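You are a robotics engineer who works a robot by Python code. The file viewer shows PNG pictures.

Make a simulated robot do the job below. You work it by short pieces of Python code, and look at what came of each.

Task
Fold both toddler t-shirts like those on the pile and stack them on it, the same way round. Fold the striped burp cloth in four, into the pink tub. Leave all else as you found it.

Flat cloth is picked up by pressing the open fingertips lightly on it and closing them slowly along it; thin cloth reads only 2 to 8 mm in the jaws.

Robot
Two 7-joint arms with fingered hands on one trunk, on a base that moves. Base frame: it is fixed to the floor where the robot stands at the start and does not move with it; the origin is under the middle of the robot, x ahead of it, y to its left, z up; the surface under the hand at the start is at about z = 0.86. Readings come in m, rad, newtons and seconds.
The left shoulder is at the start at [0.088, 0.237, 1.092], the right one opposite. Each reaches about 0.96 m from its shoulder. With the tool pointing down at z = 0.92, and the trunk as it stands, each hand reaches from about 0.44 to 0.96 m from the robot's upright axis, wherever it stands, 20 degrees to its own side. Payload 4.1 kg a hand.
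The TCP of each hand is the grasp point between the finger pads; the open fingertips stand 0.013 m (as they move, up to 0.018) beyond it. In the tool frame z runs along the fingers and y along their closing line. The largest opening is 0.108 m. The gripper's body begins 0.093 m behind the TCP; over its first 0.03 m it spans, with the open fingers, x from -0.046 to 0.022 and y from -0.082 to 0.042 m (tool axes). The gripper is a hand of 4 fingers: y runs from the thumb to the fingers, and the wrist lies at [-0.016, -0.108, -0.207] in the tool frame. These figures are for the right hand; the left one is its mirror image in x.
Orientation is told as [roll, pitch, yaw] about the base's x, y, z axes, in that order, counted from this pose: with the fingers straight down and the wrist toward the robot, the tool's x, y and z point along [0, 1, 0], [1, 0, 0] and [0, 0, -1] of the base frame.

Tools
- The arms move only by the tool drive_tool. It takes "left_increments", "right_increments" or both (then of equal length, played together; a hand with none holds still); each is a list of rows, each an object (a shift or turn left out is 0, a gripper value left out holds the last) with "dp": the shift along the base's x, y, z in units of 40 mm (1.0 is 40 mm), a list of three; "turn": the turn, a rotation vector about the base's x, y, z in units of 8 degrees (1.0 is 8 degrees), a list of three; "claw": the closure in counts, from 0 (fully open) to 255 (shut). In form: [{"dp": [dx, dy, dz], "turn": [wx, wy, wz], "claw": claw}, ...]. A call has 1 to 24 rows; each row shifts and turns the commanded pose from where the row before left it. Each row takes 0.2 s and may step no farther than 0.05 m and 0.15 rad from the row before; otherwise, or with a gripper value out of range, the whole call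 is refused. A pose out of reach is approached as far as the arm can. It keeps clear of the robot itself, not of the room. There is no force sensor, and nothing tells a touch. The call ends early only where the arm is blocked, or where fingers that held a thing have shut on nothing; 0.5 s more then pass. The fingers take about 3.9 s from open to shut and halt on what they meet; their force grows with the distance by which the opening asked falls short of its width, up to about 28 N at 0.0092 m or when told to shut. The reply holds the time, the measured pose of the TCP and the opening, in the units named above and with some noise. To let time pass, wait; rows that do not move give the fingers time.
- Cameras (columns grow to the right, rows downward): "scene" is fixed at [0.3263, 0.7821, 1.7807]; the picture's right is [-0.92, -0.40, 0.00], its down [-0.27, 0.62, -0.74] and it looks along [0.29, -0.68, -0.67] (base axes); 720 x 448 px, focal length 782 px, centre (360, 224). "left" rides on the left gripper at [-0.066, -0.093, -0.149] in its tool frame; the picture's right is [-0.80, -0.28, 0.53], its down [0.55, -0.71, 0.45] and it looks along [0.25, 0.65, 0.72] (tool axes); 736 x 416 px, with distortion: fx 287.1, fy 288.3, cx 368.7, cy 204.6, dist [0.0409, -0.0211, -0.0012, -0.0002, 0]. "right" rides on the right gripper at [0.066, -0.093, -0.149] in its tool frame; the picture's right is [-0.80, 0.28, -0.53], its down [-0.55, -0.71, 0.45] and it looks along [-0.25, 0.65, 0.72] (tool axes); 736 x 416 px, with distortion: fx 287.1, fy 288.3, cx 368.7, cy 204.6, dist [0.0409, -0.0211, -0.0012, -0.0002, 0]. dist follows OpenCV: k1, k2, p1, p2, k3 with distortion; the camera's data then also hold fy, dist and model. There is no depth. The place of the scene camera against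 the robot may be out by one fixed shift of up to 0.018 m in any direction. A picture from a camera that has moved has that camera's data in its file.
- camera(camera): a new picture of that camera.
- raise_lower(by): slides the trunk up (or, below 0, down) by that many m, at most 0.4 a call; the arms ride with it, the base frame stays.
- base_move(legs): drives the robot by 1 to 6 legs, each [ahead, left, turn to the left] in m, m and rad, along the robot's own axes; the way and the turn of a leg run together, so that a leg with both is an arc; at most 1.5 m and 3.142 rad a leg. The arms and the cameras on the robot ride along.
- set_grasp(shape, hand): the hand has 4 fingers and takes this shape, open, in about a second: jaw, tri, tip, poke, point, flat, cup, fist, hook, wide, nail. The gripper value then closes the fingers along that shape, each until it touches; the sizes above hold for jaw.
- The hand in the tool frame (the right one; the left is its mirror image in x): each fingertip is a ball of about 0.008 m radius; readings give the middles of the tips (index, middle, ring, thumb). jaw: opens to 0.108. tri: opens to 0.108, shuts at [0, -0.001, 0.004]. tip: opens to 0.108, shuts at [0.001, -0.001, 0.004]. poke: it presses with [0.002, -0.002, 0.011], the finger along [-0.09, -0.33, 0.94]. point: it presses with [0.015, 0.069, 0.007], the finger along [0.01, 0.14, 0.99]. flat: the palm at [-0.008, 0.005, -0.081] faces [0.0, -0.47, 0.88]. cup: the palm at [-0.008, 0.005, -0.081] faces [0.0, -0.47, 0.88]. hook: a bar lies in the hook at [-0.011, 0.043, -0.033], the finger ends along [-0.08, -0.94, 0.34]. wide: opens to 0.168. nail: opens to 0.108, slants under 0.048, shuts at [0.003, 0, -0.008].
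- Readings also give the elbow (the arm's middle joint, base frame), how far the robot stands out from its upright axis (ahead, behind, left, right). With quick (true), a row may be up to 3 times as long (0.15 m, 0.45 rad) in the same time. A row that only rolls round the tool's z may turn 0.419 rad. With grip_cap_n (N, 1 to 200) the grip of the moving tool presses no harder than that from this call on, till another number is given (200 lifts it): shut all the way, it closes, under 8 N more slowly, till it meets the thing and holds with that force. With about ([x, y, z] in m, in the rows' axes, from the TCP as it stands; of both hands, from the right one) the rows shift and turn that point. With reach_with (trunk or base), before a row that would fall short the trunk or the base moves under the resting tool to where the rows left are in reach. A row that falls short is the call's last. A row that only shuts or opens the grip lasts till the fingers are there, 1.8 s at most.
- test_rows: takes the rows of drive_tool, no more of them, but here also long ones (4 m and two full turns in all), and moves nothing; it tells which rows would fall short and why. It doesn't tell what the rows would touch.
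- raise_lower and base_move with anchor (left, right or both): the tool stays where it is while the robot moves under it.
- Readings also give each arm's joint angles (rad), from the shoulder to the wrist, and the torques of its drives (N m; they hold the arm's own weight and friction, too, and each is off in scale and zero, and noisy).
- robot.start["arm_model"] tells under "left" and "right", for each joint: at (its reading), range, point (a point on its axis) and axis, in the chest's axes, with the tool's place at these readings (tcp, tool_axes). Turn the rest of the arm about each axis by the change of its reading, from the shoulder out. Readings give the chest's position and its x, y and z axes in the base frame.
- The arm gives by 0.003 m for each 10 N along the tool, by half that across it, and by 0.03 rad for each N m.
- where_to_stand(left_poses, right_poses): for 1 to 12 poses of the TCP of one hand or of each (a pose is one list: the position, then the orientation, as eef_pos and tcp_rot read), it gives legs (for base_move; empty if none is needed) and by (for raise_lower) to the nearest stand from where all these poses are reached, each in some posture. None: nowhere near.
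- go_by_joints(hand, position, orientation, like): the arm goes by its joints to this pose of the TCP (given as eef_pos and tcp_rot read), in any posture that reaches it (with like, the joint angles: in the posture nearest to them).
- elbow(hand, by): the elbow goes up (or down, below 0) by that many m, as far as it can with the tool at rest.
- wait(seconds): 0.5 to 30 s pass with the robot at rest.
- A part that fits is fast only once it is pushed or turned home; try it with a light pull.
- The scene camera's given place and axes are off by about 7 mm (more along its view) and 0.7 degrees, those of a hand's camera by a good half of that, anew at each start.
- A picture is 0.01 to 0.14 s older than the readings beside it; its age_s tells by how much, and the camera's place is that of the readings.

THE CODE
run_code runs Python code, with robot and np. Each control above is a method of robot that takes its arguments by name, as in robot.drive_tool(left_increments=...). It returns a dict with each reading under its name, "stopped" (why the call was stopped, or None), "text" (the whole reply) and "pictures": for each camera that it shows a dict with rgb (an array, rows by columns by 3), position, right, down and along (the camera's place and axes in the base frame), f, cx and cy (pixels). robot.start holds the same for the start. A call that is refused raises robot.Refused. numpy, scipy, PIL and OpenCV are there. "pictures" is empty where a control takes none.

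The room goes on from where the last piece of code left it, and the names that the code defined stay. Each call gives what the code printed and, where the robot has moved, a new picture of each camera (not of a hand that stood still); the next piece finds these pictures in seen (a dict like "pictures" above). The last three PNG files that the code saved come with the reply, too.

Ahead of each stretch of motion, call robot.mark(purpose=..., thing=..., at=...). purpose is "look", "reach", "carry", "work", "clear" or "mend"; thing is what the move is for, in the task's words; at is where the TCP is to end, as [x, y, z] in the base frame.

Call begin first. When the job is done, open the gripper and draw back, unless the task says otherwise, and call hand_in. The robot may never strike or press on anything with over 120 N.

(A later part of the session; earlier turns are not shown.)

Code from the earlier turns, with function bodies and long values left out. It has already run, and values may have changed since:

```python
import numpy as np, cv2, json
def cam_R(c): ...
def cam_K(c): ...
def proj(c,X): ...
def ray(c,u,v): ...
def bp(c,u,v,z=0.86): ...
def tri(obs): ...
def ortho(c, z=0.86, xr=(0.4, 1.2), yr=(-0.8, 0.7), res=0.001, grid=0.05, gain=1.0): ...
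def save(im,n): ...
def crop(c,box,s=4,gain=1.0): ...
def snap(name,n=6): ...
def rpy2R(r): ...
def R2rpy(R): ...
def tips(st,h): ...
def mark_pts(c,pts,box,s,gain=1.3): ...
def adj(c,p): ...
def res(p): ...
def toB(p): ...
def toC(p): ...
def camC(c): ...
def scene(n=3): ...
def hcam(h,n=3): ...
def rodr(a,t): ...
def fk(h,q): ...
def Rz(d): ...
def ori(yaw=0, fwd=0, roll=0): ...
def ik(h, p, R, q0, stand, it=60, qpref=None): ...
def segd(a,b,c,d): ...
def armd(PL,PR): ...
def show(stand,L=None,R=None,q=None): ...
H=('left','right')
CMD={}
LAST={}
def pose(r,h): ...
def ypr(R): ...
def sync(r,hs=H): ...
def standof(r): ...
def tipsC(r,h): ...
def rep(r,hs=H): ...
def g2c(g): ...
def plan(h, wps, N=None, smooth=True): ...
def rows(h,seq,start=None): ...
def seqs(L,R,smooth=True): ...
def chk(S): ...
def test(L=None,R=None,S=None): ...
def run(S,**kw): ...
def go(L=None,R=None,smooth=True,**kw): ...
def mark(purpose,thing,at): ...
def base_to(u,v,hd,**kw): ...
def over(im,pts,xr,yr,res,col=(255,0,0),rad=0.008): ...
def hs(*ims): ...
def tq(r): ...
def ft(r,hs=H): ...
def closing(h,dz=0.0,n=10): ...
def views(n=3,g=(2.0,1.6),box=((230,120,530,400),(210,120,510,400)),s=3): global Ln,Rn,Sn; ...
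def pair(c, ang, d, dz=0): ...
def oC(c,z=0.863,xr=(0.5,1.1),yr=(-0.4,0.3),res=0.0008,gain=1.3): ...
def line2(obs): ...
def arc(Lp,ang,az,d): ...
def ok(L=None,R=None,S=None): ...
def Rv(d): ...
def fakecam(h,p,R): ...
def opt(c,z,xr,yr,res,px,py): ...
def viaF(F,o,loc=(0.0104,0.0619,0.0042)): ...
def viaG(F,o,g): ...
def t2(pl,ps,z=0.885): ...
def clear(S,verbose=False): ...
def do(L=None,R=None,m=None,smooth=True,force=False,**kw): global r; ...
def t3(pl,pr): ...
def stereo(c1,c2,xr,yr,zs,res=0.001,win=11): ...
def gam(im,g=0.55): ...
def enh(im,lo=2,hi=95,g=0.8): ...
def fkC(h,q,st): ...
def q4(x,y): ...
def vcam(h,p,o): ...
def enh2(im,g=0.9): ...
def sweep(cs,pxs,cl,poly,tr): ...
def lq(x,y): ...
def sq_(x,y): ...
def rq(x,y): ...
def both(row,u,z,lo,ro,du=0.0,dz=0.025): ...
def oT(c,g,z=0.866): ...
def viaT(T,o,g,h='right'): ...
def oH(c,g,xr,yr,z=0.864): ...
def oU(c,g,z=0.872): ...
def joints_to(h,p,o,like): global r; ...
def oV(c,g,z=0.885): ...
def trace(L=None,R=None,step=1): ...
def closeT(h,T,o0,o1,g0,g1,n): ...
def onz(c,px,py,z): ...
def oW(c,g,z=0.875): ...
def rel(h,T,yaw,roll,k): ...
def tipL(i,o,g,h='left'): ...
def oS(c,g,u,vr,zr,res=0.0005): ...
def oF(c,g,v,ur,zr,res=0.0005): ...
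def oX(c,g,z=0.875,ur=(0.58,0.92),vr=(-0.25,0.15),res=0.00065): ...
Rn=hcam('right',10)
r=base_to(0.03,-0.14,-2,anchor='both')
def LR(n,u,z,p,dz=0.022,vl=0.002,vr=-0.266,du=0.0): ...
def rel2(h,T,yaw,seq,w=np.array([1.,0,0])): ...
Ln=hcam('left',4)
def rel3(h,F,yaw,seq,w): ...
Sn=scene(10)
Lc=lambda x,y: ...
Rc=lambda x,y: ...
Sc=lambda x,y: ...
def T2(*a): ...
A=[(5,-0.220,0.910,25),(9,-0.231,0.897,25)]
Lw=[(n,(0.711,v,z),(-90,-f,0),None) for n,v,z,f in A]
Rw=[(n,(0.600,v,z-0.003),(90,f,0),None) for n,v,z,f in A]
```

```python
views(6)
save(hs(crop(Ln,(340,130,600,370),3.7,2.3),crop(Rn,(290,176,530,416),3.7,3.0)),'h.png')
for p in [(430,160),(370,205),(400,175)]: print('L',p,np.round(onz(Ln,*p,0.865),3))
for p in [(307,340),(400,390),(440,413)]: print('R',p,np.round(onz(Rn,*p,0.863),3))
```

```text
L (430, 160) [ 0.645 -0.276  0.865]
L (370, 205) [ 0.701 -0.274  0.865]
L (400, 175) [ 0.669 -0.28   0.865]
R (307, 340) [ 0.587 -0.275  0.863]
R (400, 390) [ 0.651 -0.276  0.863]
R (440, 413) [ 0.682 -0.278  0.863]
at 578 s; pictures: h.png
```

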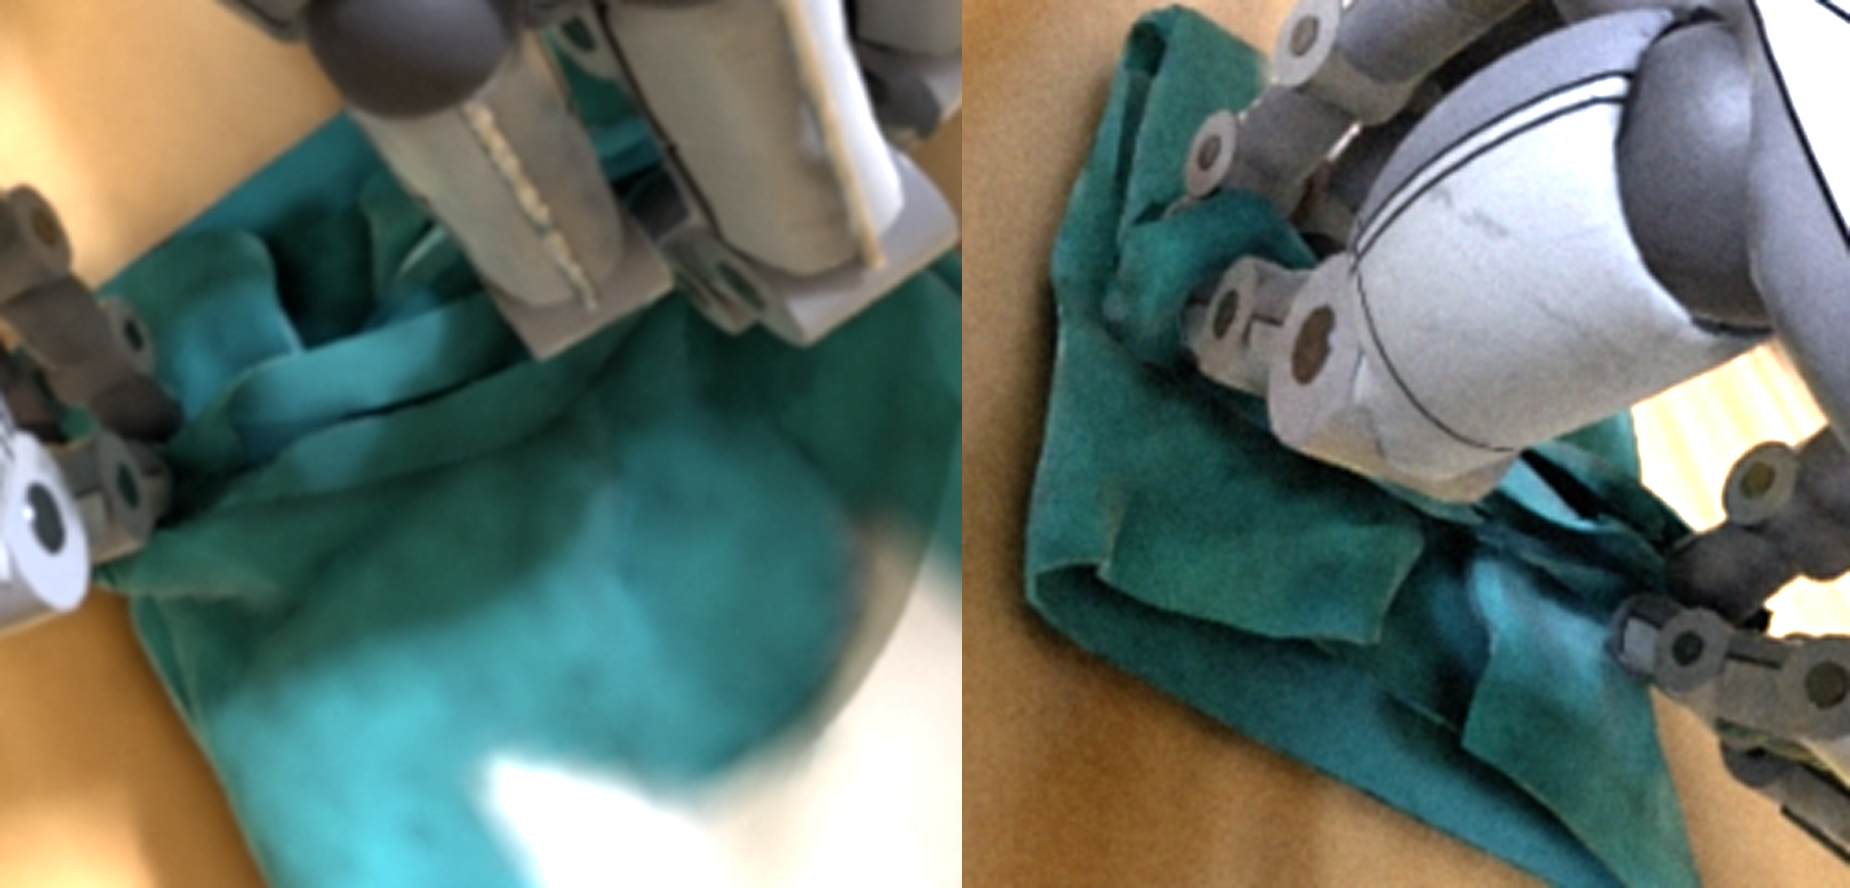

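```python
wv=np.array([0,-1.,0])
TL=tipsC(LAST['r'],'left')[3]; FR=tipsC(LAST['r'],'right')[1]; print(TL,FR)
Lw=rel2('left',TL,-90,[(3,0.0,0.880,-8,0,0.008),(7,0.002,0.879,10,0,0.03),(11,0.008,0.878,20,0,0.05)],wv)
Rw=rel3('right',FR,90,[(3,0.0,0.881,8,0,0.008),(7,0.002,0.879,-10,0,0.03),(11,0.008,0.878,-20,0,0.05)],wv)
print(Lw,Rw)
trace(Lw,Rw,5)
do(Lw,Rw,('work','teal t-shirt half fold'))
views(4)
save(hs(crop(Ln,(290,130,600,400),3.2,2.3),crop(Rn,(250,146,530,416),3.2,3.0)),'h.png')
save(hs(oX(Sn,1.6,0.875,(0.52,0.80),(-0.35,-0.03),0.0006),oX(Ln,1.6,0.875,(0.52,0.80),(-0.35,-0.03),0.0006),oX(Rn,2.0,0.875,(0.52,0.80),(-0.35,-0.03),0.0006)),'o.png')
```

```text
[ 0.70816879 -0.23199842  0.89580033] [ 0.60884511 -0.22298799  0.89381455]
right 3 [0.881 0.881 0.885 0.879]
right 7 [0.879 0.879 0.883 0.888]
right 11 [0.878 0.878 0.881 0.902]
[(3, array([ 0.70857619, -0.24429915,  0.8938292 ]), (-90, -8, 0), 0.008), (7, array([ 0.70694656, -0.25612805,  0.89394833]), (-90, 10, 0), 0.03), (11, array([ 0.70546508, -0.26998221,  0.90010574]), (-90, 20, 0), 0.05)] [(3, array([ 0.59984511, -0.23545573,  0.89148905]), (90, 8, 0), 0.008), (7, array([ 0.59984511, -0.24690924,  0.8951301 ]), (90, -10, 0), 0.03), (11, array([ 0.59984511, -0.26056136,  0.90123337]), (90, -20, 0), 0.05)]
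0  l [ 1.26  0.19 -1.14  1.07  1.36 -1.27 -0.5 ] el [0.49 0.05 1.16] e 0.000 r [ 0.65  0.73 -0.69  1.79  1.69 -1.05 -0.86] el [ 0.34 -0.6   1.05] e 0.000 0.11
5  l [ 1.08  0.31 -0.96  1.24  1.48 -1.03 -0.66] el [0.47 0.11 1.11] e 0.000 r [ 0.86  0.75 -0.94  1.88  1.39 -1.21 -0.49] el [ 0.39 -0.59  1.1 ] e 0.000 0.11
10  l [ 0.98  0.31 -0.83  1.24  1.61 -0.94 -0.85] el [0.46 0.12 1.08] e 0.000 r [ 0.99  0.73 -1.08  1.88  1.32 -1.35 -0.35] el [ 0.42 -0.57  1.13] e 0.000 0.11
every row is in reach
t 581.2 stopped: None stand [ 0.035 -0.139 -1.633  1.257]
  left [ 0.7058 -0.27    0.9002] [-89.8  20.1   0.1] d [0.3 0.  0.1] gap 0.0461 tipz [0.8995 0.8985 0.9036 0.8788] q [ 0.97  0.32 -0.84  1.3   1.58 -0.92 -0.8 ] elb [0.46 0.13 1.07]
  right [ 0.5995 -0.2605  0.9009] [ 89.8 -19.6   0.2] d [-0.3  0.  -0.3] gap 0.047 tipz [0.8788 0.8784 0.8803 0.9008] q [ 0.94  0.72 -1.    1.92  1.28 -1.41 -0.34] elb [ 0.41 -0.57  1.11]
at 581 s; pictures: scene, right, left, h.png, o.png
```

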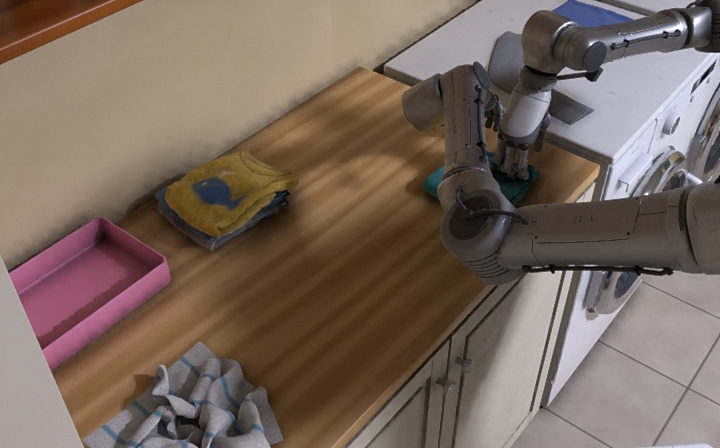

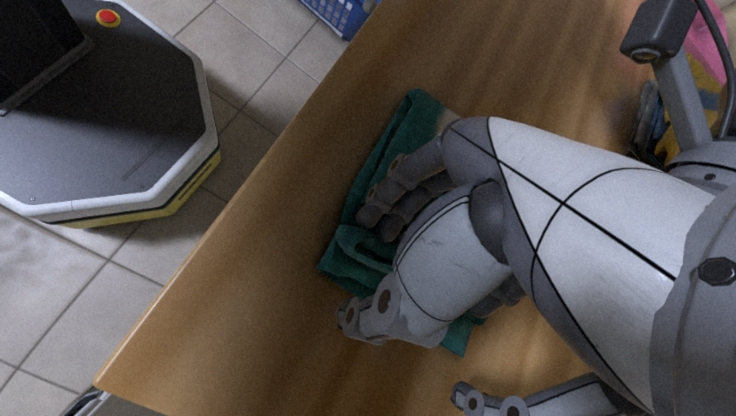

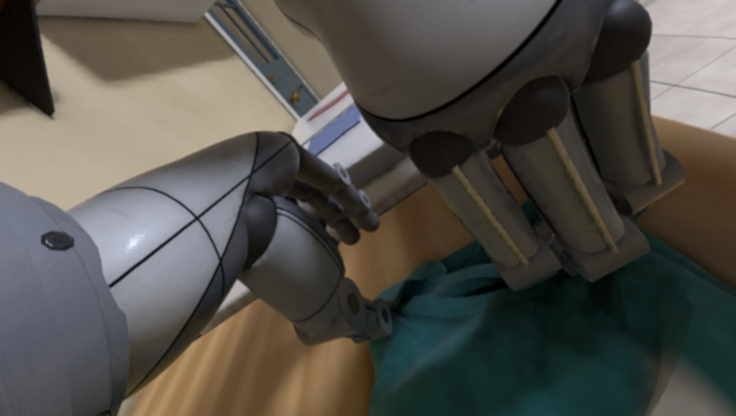

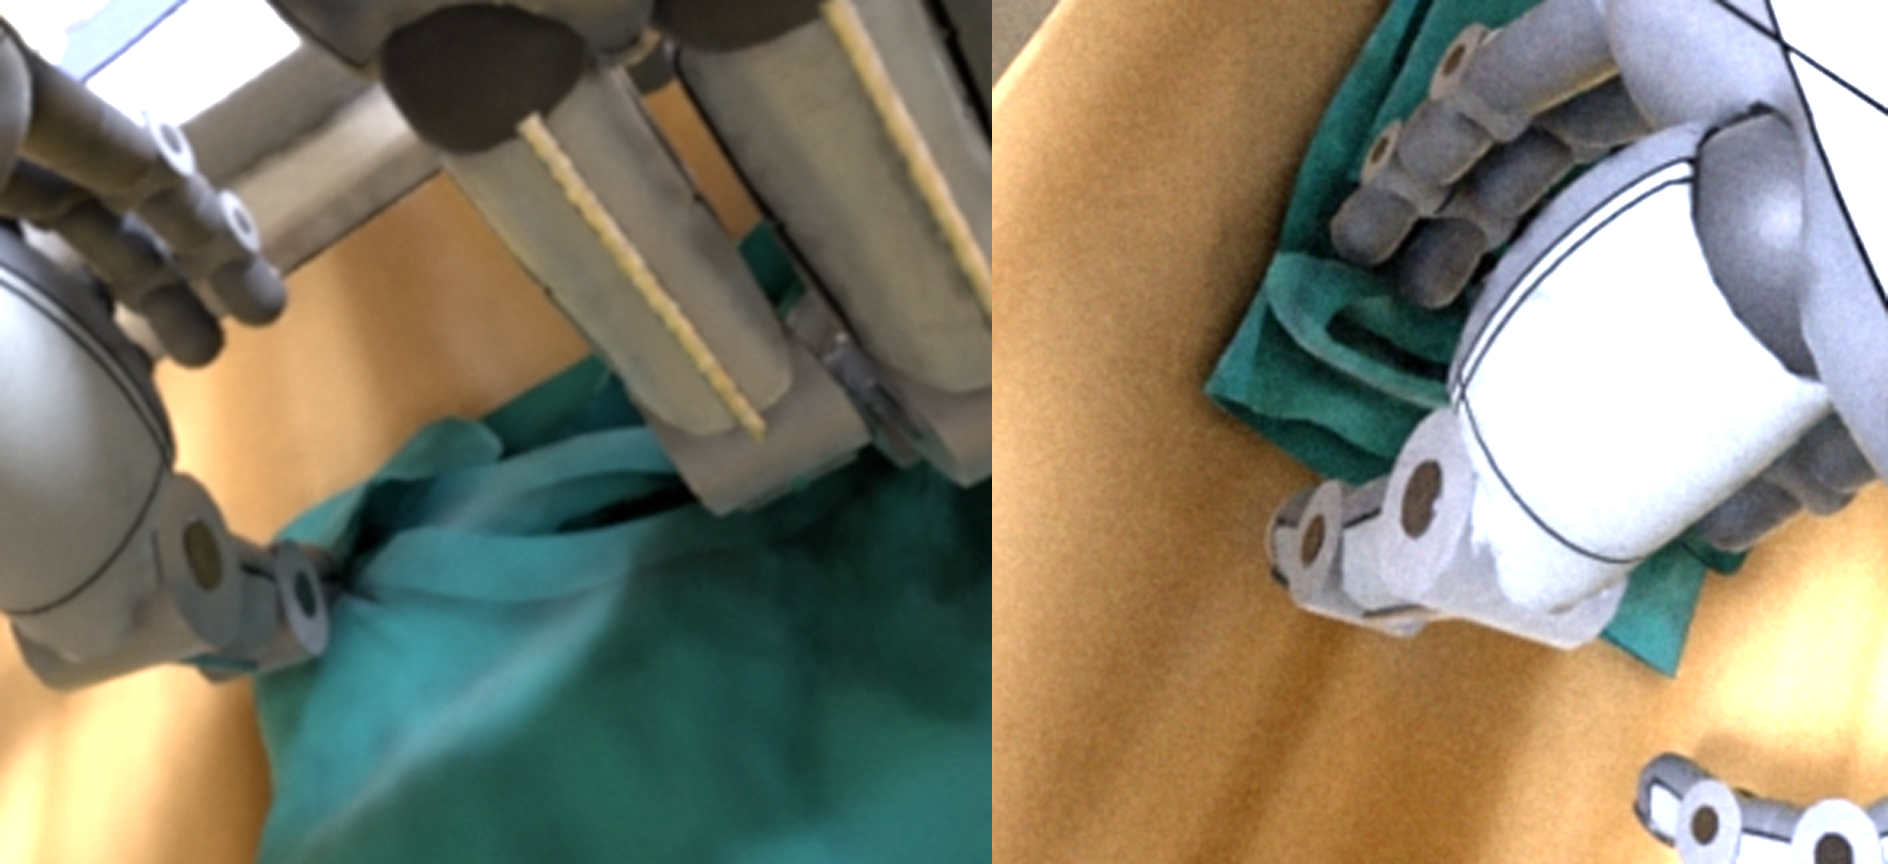

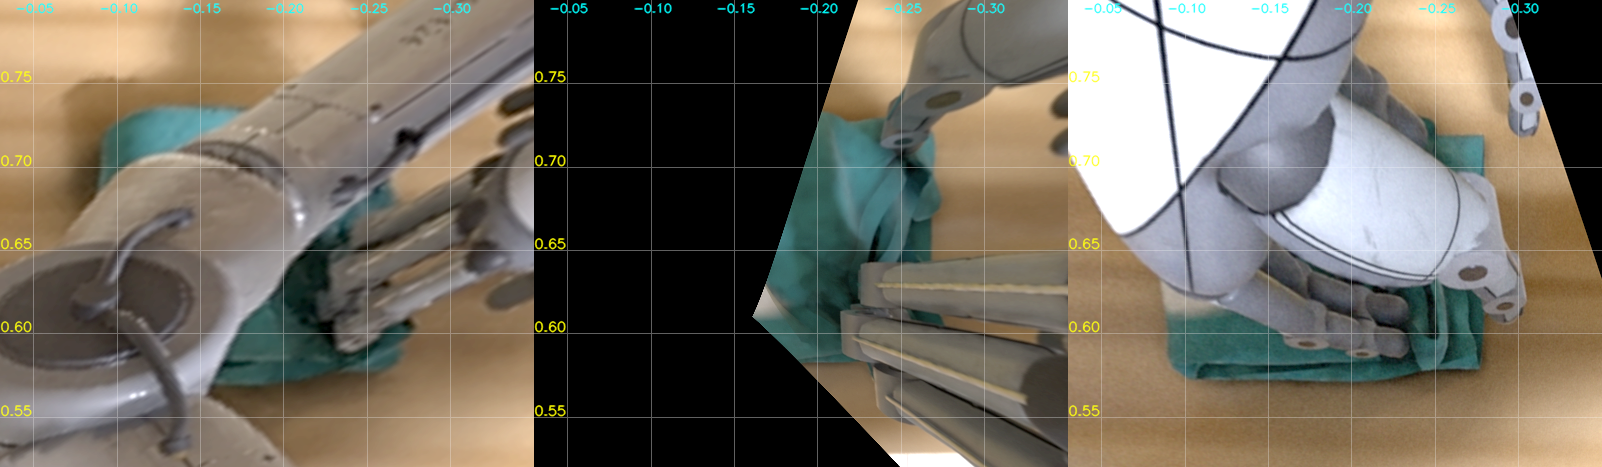

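```python
def handpts(h,p,o,g=0.0):
    sx=1 if h=='right' else -1; R_=ori(*o) if np.ndim(o)==1 else o; S=[]
    # spheres (x,y,z,r) in the right tool frame
    for x in (0.009,-0.012,-0.033):
        S+=[(x,g/2+0.008,0.003,0.009),(x,g/2*0.8+0.022,-0.02,0.011),(x-0.002,g/2*0.5+0.032,-0.045,0.012),(x-0.003,g/2*0.25+0.03,-0.07,0.013),(x-0.004,0.026,-0.095,0.015)]
    S+=[(0,-g/2-0.008,0.003,0.009),(0,-g/2*0.8-0.022,-0.02,0.012),(0,-g/2*0.5-0.03,-0.045,0.018),(-0.002,-g/2*0.25-0.03,-0.075,0.024)]
    for x in (0.0,-0.026):
        S+=[(x,0.0,-0.11,0.026),(x,-0.03,-0.12,0.027),(x,-0.05,-0.145,0.028)]
    S+=[(-0.016,-0.07,-0.17,0.042),(-0.016,-0.108,-0.207,0.06),(0.066,-0.093,-0.149,0.022),(0.07,-0.10,-0.17,0.025),(0.04,-0.09,-0.17,0.02)]
    S=np.array(S); S[:,0]*=sx
    return np.array(p)+S[:,:3]@R_.T,S[:,3]
def handd(L,R,g=0.0):
    a,ra=handpts('left',L[0],L[1],g); b,rb=handpts('right',R[0],R[1],g)
    D=np.linalg.norm(a[:,None]-b[None],axis=2)-ra[:,None]-rb[None]; i,j=np.unravel_index(D.argmin(),D.shape)
    env=[]
    for P_,r_ in((a,ra),(b,rb)):
        wall=(1.10-P_[:,0]-r_).min(); dz=np.maximum(1.333-P_[:,2],0); du=np.maximum(0.908-P_[:,0],0); sh=(np.hypot(dz,du)-r_).min(); env+=[round(wall,3),round(sh,3)]
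    return round(D.min(),3),(int(i),int(j)),env
stP=(0.185,0.06,-4,1.257)
Q={h:np.array(LAST['r'][h+'_joint angles']) for h in H}
print('now',handd(((0.7058,-0.27,0.90),(-90,20,0)),((0.5995,-0.2605,0.901),(90,-20,0)),0.047))
for Lp,Rp in [(((0.86,-0.04,1.05),(-93,0,15)),((0.752,-0.035,1.05),(87,0,-15))),
              (((0.92,0.12,1.09),(-96,12,22)),((0.812,0.131,1.09),(84,0,-28))),
              (((1.04,0.232,1.085),(-96,20,28)),((0.932,0.243,1.085),(84,0,-38))),
              (((1.032,0.17,1.04),(-96,12,28)),((0.925,0.181,1.04),(84,3,-35))),
              (((1.024,0.10,0.935),(-96,0,25)),((0.917,0.111,0.935),(84,0,-28))),
              (((1.022,0.075,0.925),(-96,0,20)),((0.915,0.086,0.925),(84,0,-22)))]:
    Q=show(stP,Lp,Rp,Q); print('     hands',handd(Lp,Rp))
```

```text
now (np.float64(0.029), (19, 22), [np.float64(0.318), np.float64(0.272), np.float64(0.425), np.float64(0.295)])
  left ((0.86, -0.04, 1.05), (-93, 0, 15)) err 0.000 0.0 [ 1.27  0.57 -1.04  1.65  1.36 -1.05 -0.37] elbow [0.66 0.36 1.2 ] wrist [0.83 0.07 1.25]
  right ((0.752, -0.035, 1.05), (87, 0, -15)) err 0.000 0.0 [ 1.03  0.87 -0.88  2.15  1.33 -1.13 -0.28] elbow [ 0.53 -0.43  1.17] wrist [ 0.71 -0.14  1.25]
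   dist [0.24 0.21 0.23 0.11]
     hands (np.float64(0.026), (20, 14), [np.float64(0.199), np.float64(0.053), np.float64(0.306), np.float64(0.155)])
  left ((0.92, 0.12, 1.09), (-96, 12, 22)) err 0.000 0.0 [ 1.07  0.85 -0.75  1.63  1.67 -1.   -0.87] elbow [0.61 0.48 1.19] wrist [0.87 0.27 1.26]
  right ((0.812, 0.131, 1.09), (84, 0, -28)) err 0.000 0.0 [ 1.31  0.53 -1.14  1.92  0.95 -1.07  0.  ] elbow [ 0.62 -0.29  1.21] wrist [0.72 0.03 1.28]
   dist [0.29 0.22 0.26 0.1 ]
     hands (np.float64(0.033), (20, 13), [np.float64(0.14), np.float64(0.02), np.float64(0.248), np.float64(0.137)])
  left ((1.04, 0.232, 1.085), (-96, 20, 28)) err 0.000 0.0 [ 1.12  0.68 -0.4   0.92  1.78 -1.25 -1.5 ] elbow [0.63 0.43 1.18] wrist [0.98 0.41 1.23]
  right ((0.932, 0.243, 1.085), (84, 0, -38)) err 0.000 0.0 [ 1.46  0.19 -1.23  1.3   0.88 -0.84 -0.18] elbow [ 0.64 -0.15  1.23] wrist [0.81 0.15 1.26]
   dist [0.27 0.21 0.28 0.1 ]
     hands (np.float64(0.029), (19, 12), [np.float64(0.021), np.float64(0.046), np.float64(0.13), np.float64(0.066)])
  left ((1.032, 0.17, 1.04), (-96, 12, 28)) err 0.000 0.0 [ 1.08  0.62 -0.53  1.08  1.62 -1.14 -1.36] elbow [0.63 0.41 1.16] wrist [0.96 0.32 1.2 ]
  right ((0.925, 0.181, 1.04), (84, 3, -35)) err 0.000 0.0 [ 1.32  0.33 -1.22  1.46  0.85 -0.79 -0.18] elbow [ 0.63 -0.22  1.19] wrist [0.81 0.08 1.21]
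   dist [0.28 0.21 0.27 0.1 ]
     hands (np.float64(0.027), (19, 12), [np.float64(0.029), np.float64(0.069), np.float64(0.137), np.float64(0.097)])
  left ((1.024, 0.1, 0.935), (-96, 0, 25)) err 0.000 0.0 [ 1.1   0.44 -0.74  0.97  1.43 -1.04 -1.29] elbow [0.64 0.34 1.14] wrist [0.96 0.22 1.13]
  right ((0.917, 0.111, 0.935), (84, 0, -28)) err 0.000 0.0 [ 1.19  0.4  -1.26  1.44  0.97 -0.74 -0.33] elbow [ 0.61 -0.26  1.15] wrist [0.82 0.01 1.13]
   dist [0.24 0.2  0.24 0.1 ]
     hands (np.float64(0.025), (20, 13), [np.float64(0.037), np.float64(0.144), np.float64(0.143), np.float64(0.164)])
  left ((1.022, 0.075, 0.925), (-96, 0, 20)) err 0.000 0.0 [ 1.18  0.34 -0.73  0.77  1.46 -1.09 -1.34] elbow [0.65 0.29 1.15] wrist [0.98 0.19 1.12]
  right ((0.915, 0.086, 0.925), (84, 0, -22)) err 0.000 0.0 [ 1.18  0.43 -1.22  1.41  1.16 -0.77 -0.45] elbow [ 0.61 -0.27  1.15] wrist [ 0.84 -0.02  1.12]
   dist [0.24 0.21 0.23 0.1 ]
     hands (np.float64(0.027), (20, 14), [np.float64(0.038), np.float64(0.148), np.float64(0.144), np.float64(0.16)])
at 581 s; pictures: none, as the robot has not moved
```

```python
Lw=[(3,(0.706,-0.270,0.918),None,None),(9,(0.706,-0.240,0.945),(-90,0,12),0.05)]
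Rw=[(3,(0.600,-0.261,0.918),None,None),(9,(0.602,-0.240,0.945),(90,0,-12),0.05)]
print(handd(Lw[-1][1:3],Rw[-1][1:3],0.05))
do(Lw,Rw,('reach','teal t-shirt packet'))
views(5)
save(hs(crop(Ln,(290,130,600,400),3.2,2.3),crop(Rn,(250,146,530,416),3.2,3.0)),'h.png')
save(hs(oX(Sn,1.6,0.875,(0.52,0.80),(-0.35,-0.03),0.0006),oX(Ln,1.6,0.875,(0.52,0.80),(-0.35,-0.03),0.0006),oX(Rn,2.0,0.875,(0.52,0.80),(-0.35,-0.03),0.0006)),'o.png')
```

```text
(np.float64(0.023), (20, 14), [np.float64(0.352), np.float64(0.233), np.float64(0.456), np.float64(0.32)])
t 583.7 stopped: None stand [ 0.035 -0.139 -1.633  1.257]
  left [ 0.7064 -0.2402  0.9453] [-89.9   0.5  11.9] d [ 0.4 -0.2  0.3] gap 0.0484 tipz [0.9311 0.9359 0.9434 0.9343] q [ 1.1   0.43 -1.03  1.56  1.2  -1.02 -0.4 ] elb [0.48 0.15 1.12]
  right [ 0.6017 -0.241   0.9449] [ 90.   -0.  -11.6] d [-0.3 -1.  -0.1] gap 0.0494 tipz [0.9314 0.935  0.9412 0.9342] q [ 0.78  0.82 -0.83  2.09  1.25 -1.13 -0.46] elb [ 0.36 -0.62  1.09]
at 584 s; pictures: scene, right, left, h.png, o.png
```

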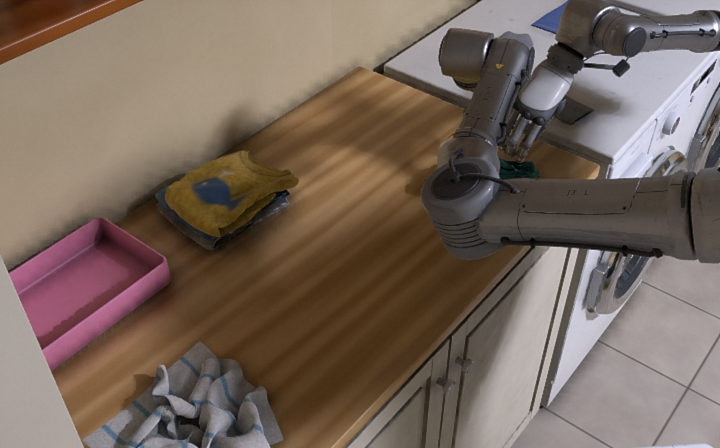

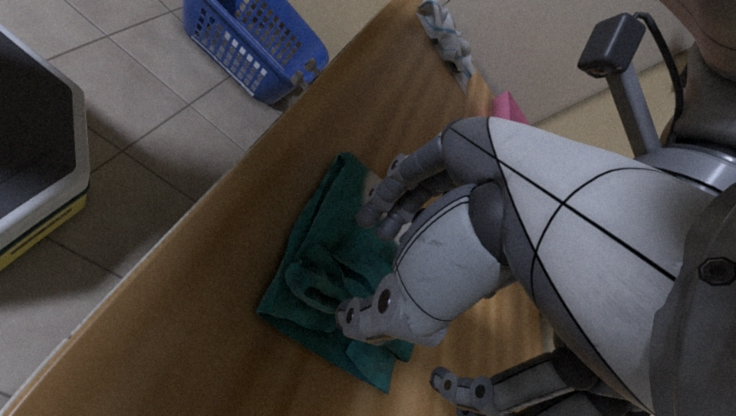

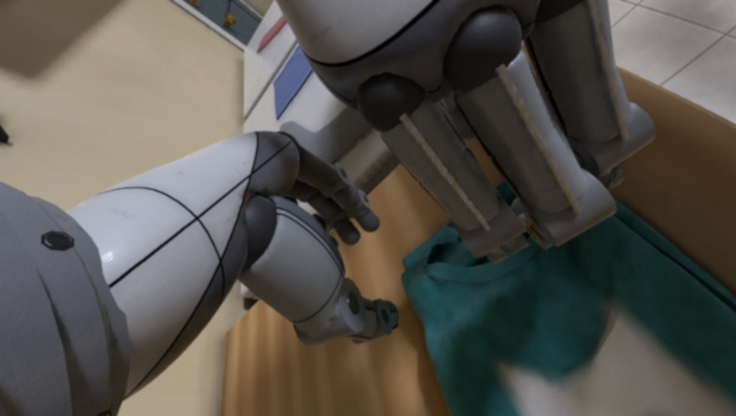

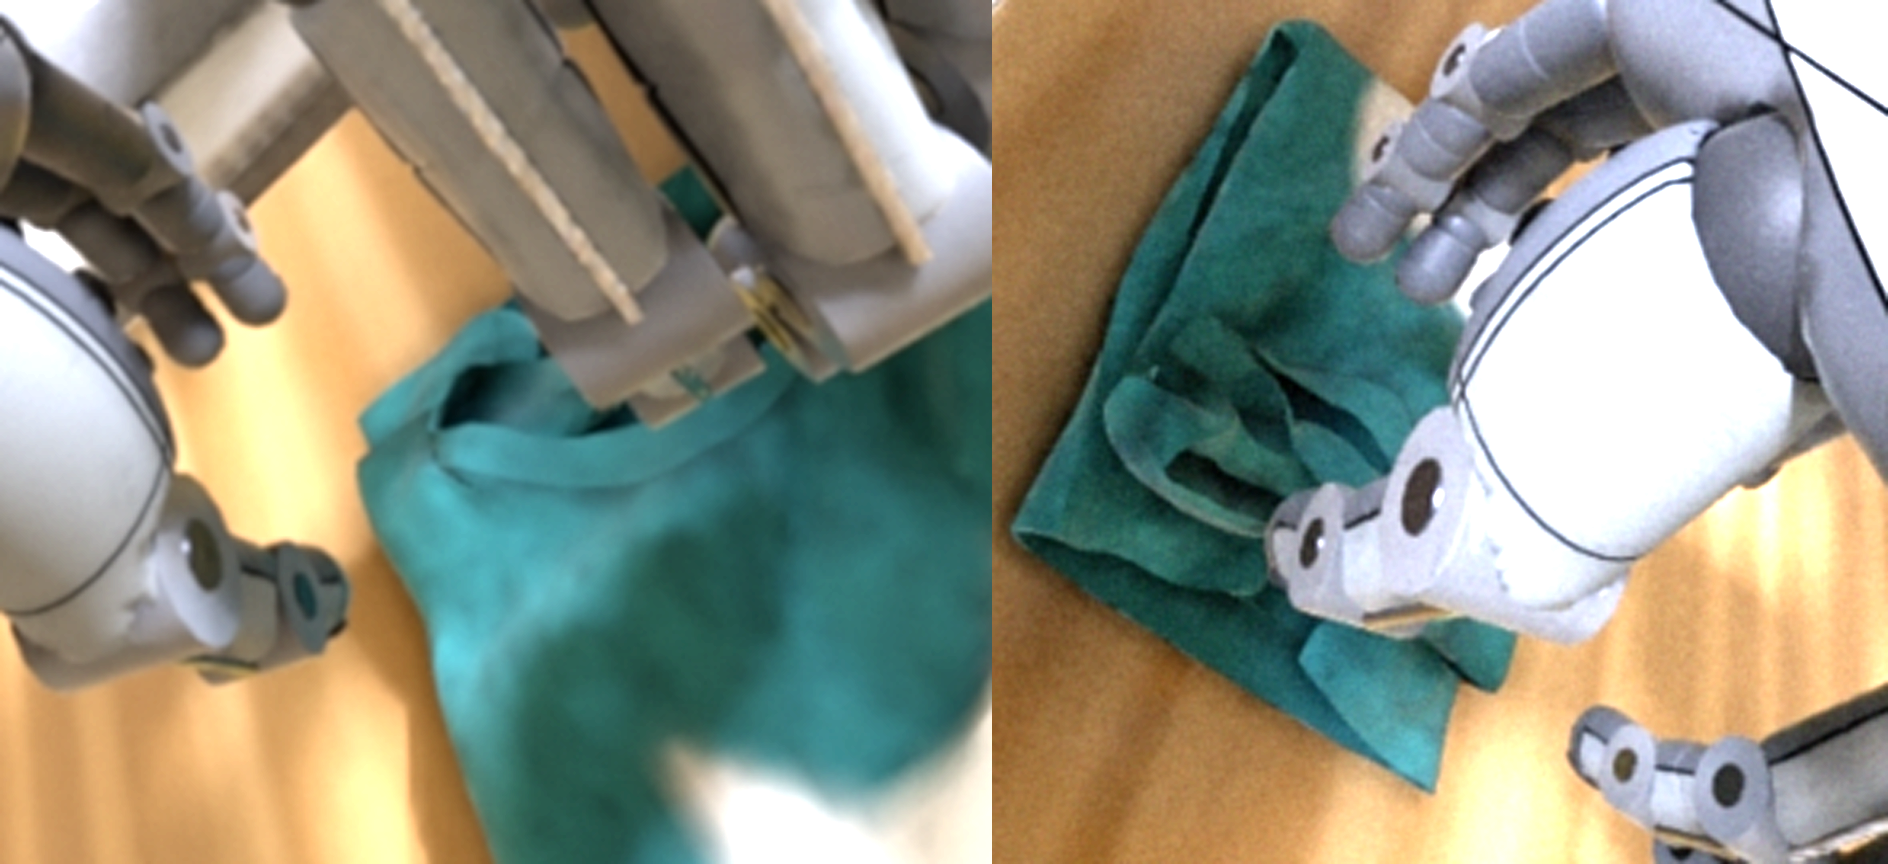

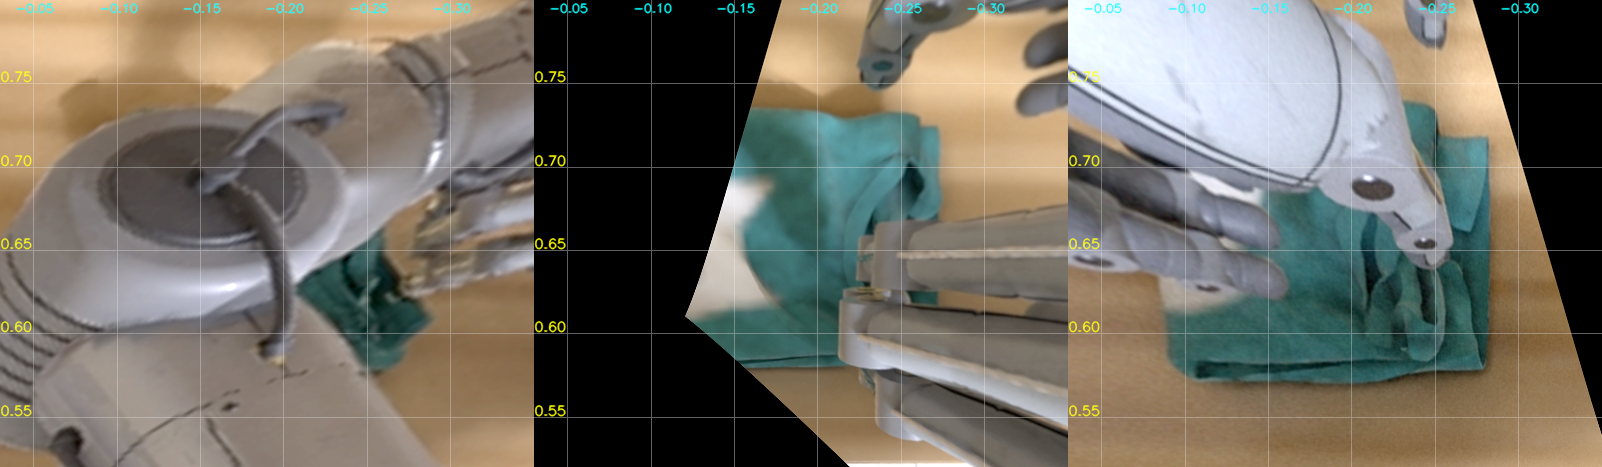

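```python
oL=(-90,0.5,11); oR=(90,4.5,-11); g=0.054
pL=np.array([0.7065,-0.2325,0.8745]); pR=np.array([0.6035,-0.2335,0.8748])
print([np.round(pL+tipL(i,oL,g,'left'),4) for i in range(4)]); print([np.round(pR+tipL(i,oR,g,'right'),4) for i in range(4)])
print(handd((pL,oL),(pR,oR),g))
Lw=[(5,pL+[0,-0.001,0.022],oL,g),(10,pL,None,None)]; Rw=[(5,pR+[0,-0.001,0.022],oR,g),(10,pR,None,None)]
if do(Lw,Rw,('reach','teal t-shirt packet')):
    print(np.round(tipsC(r,'left'),4),np.round(tipsC(r,'right'),4))
    views(4)
    save(hs(crop(Ln,(290,130,600,400),3.2,2.3),crop(Rn,(250,146,530,416),3.2,3.0)),'h.png')
```

```text
[array([ 0.6984, -0.2675,  0.8692]), array([ 0.7161, -0.2675,  0.8724]), array([ 0.7341, -0.2675,  0.8797]), array([ 0.71  , -0.1975,  0.8718])]
[array([ 0.5954, -0.1982,  0.8719]), array([ 0.6131, -0.1984,  0.8751]), array([ 0.6311, -0.199 ,  0.8824]), array([ 0.607 , -0.2682,  0.8697])]
(np.float64(0.023), (20, 14), [np.float64(0.352), np.float64(0.279), np.float64(0.455), np.float64(0.359)])
t 586.2 stopped: None stand [ 0.035 -0.139 -1.633  1.257]
  left [ 0.7062 -0.2335  0.8778] [-90.    0.1  11.2] d [-0.3 -1.   3.3] gap 0.0538 tipz [0.8632 0.8687 0.8754 0.8669] q [ 1.03  0.39 -1.08  1.47  1.18 -0.95 -0.48] elb [0.47 0.15 1.09]
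  right [ 0.6027 -0.2336  0.877 ] [ 90.    5.  -10.7] d [-0.8 -0.1  2.2] gap 0.0534 tipz [0.8667 0.8702 0.8769 0.8638] q [ 0.67  0.77 -0.86  1.98  1.24 -1.   -0.6 ] elb [ 0.34 -0.61  1.06]
[[ 0.6977 -0.267   0.8712]
 [ 0.716  -0.267   0.8767]
 [ 0.734  -0.2679  0.8834]
 [ 0.7094 -0.199   0.8749]] [[ 0.5946 -0.1992  0.8747]
 [ 0.6137 -0.2002  0.8782]
 [ 0.6291 -0.1992  0.8849]
 [ 0.6055 -0.2678  0.8718]]
at 587 s; pictures: scene, right, left, h.png
```

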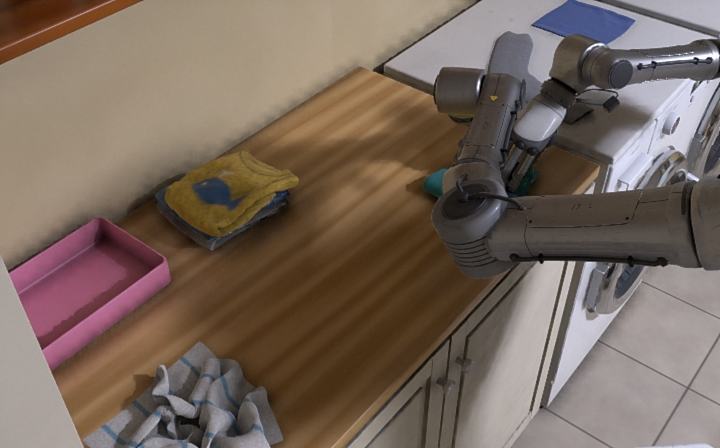

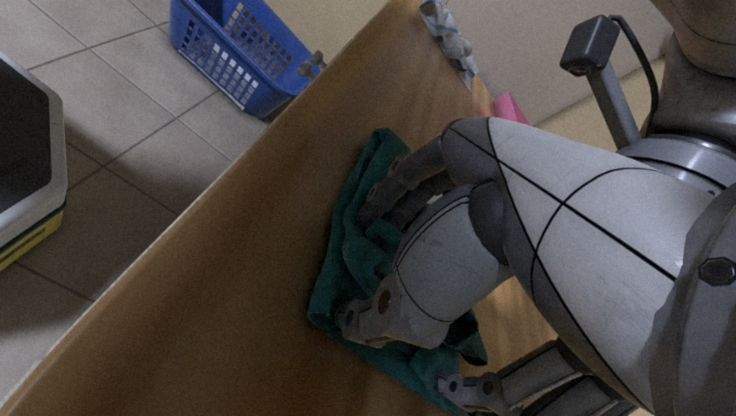

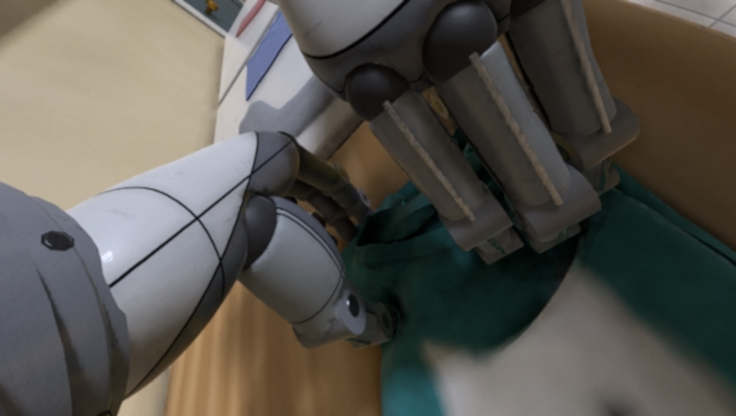

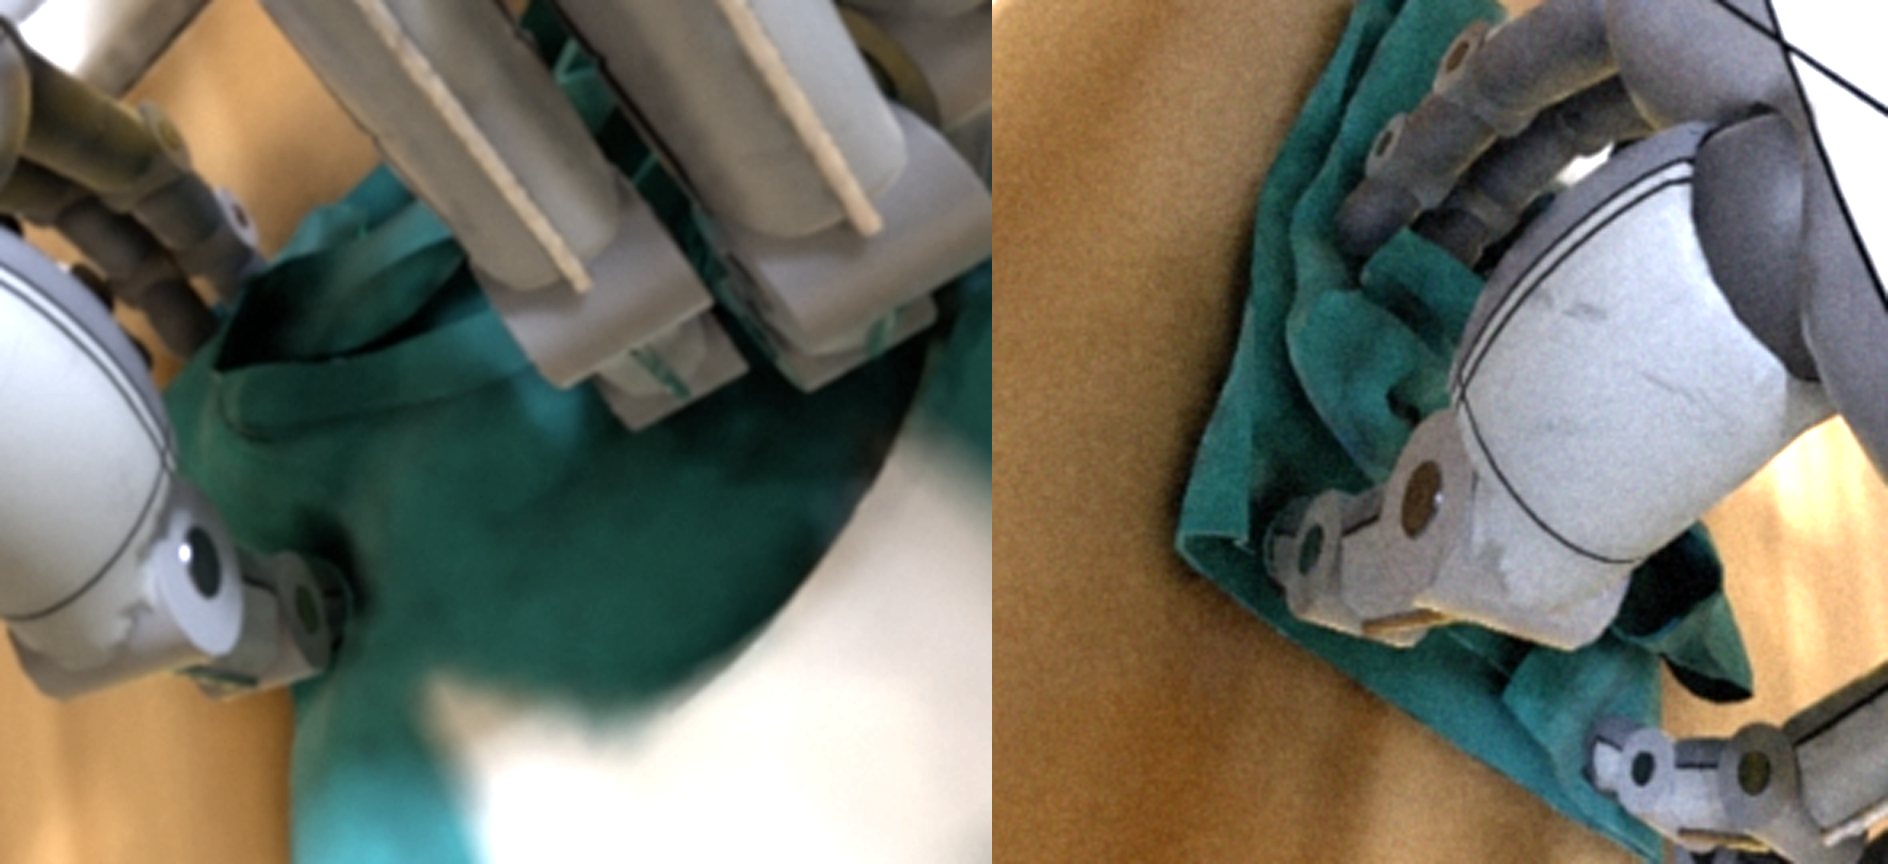

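```python
TLc=pL+tipL(3,oL,g,'left'); FRc=pR+tipL(0,oR,g,'right')
Lw=closeT('left',TLc,oL,(-90,0,10),g,0.008,11)
Rw=[]
for i in range(1,12):
    f=i/11; gg=g*(1-f)+0.008*f; o=(90,4.5+4.5*f**2,-11+f); Rw.append((i,FRc-tipL(0,o,gg,'right'),o,gg))
print(Lw[-1],Rw[-1],[np.round(w[1]+tipL(3,w[2],w[3],'right'),4) for w in Rw[::3]],handd(Lw[-1][1:3],Rw[-1][1:3],0.008))
Lw+=[(12,None,None,0.0),(15,None,None,0.0)]; Rw+=[(12,None,None,0.0),(15,None,None,0.0)]
if do(Lw,Rw,('work','teal t-shirt packet'),smooth=False):
    a,b=CMD['left'][0],CMD['right'][0]
    Lw=[(7,a+[0,0.008,0.04],None,None)]; Rw=[(7,b+[0,0.008,0.04],(90,5,-10),None)]
    do(Lw,Rw,('carry','teal t-shirt packet'))
    views(4)
    save(hs(crop(Ln,(290,130,600,400),3.2,2.3),crop(Rn,(250,146,530,416),3.2,3.0)),'h.png')
```

```text
(11, array([ 0.70989758, -0.20952204,  0.87484738]), (np.float64(-90.0), np.float64(0.0), np.float64(10.0)), 0.008) (11, array([ 0.60359727, -0.21087806,  0.87547679]), (90, 9.0, -10.0), 0.008) [array([ 0.6067, -0.264 ,  0.8699]), array([ 0.6058, -0.2515,  0.8701]), array([ 0.6049, -0.2389,  0.8702]), array([ 0.604 , -0.2264,  0.8704])] (np.float64(0.027), (19, 14), [np.float64(0.348), np.float64(0.273), np.float64(0.454), np.float64(0.362)])
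t 593.3 stopped: None stand [ 0.035 -0.139 -1.633  1.257]
  left [ 0.7102 -0.2114  0.8778] [-89.9   0.4  10.3] d [ 0.3 -1.9  3. ] gap 0.0084 tipz [0.8634 0.8678 0.8742 0.8679] q [ 1.02  0.43 -1.06  1.48  1.23 -0.95 -0.52] elb [0.47 0.16 1.1 ]
  right [ 0.6043 -0.2112  0.878 ] [ 90.    9.2 -10. ] d [ 0.7 -0.4  2.5] gap 0.0101 tipz [0.8659 0.8706 0.875  0.8675] q [ 0.67  0.74 -0.85  1.96  1.28 -0.96 -0.62] elb [ 0.34 -0.6   1.05]
t 595.2 stopped: None stand [ 0.035 -0.139 -1.633  1.257]
  left [ 0.7101 -0.2018  0.9146] [-89.9   0.2  10.2] d [ 0.2 -0.2 -0.2] gap 0.0062 tipz [0.9002 0.904  0.9118 0.9047] q [ 1.05  0.48 -1.03  1.55  1.25 -1.01 -0.48] elb [0.47 0.18 1.11]
  right [ 0.6034 -0.2027  0.9157] [90.2  5.1 -9.8] d [-0.2  0.1  0.2] gap 0.0077 tipz [0.9027 0.9057 0.9127 0.906 ] q [ 0.75  0.74 -0.86  2.02  1.24 -1.05 -0.49] elb [ 0.36 -0.59  1.07]
at 596 s; pictures: scene, right, left, h.png
```

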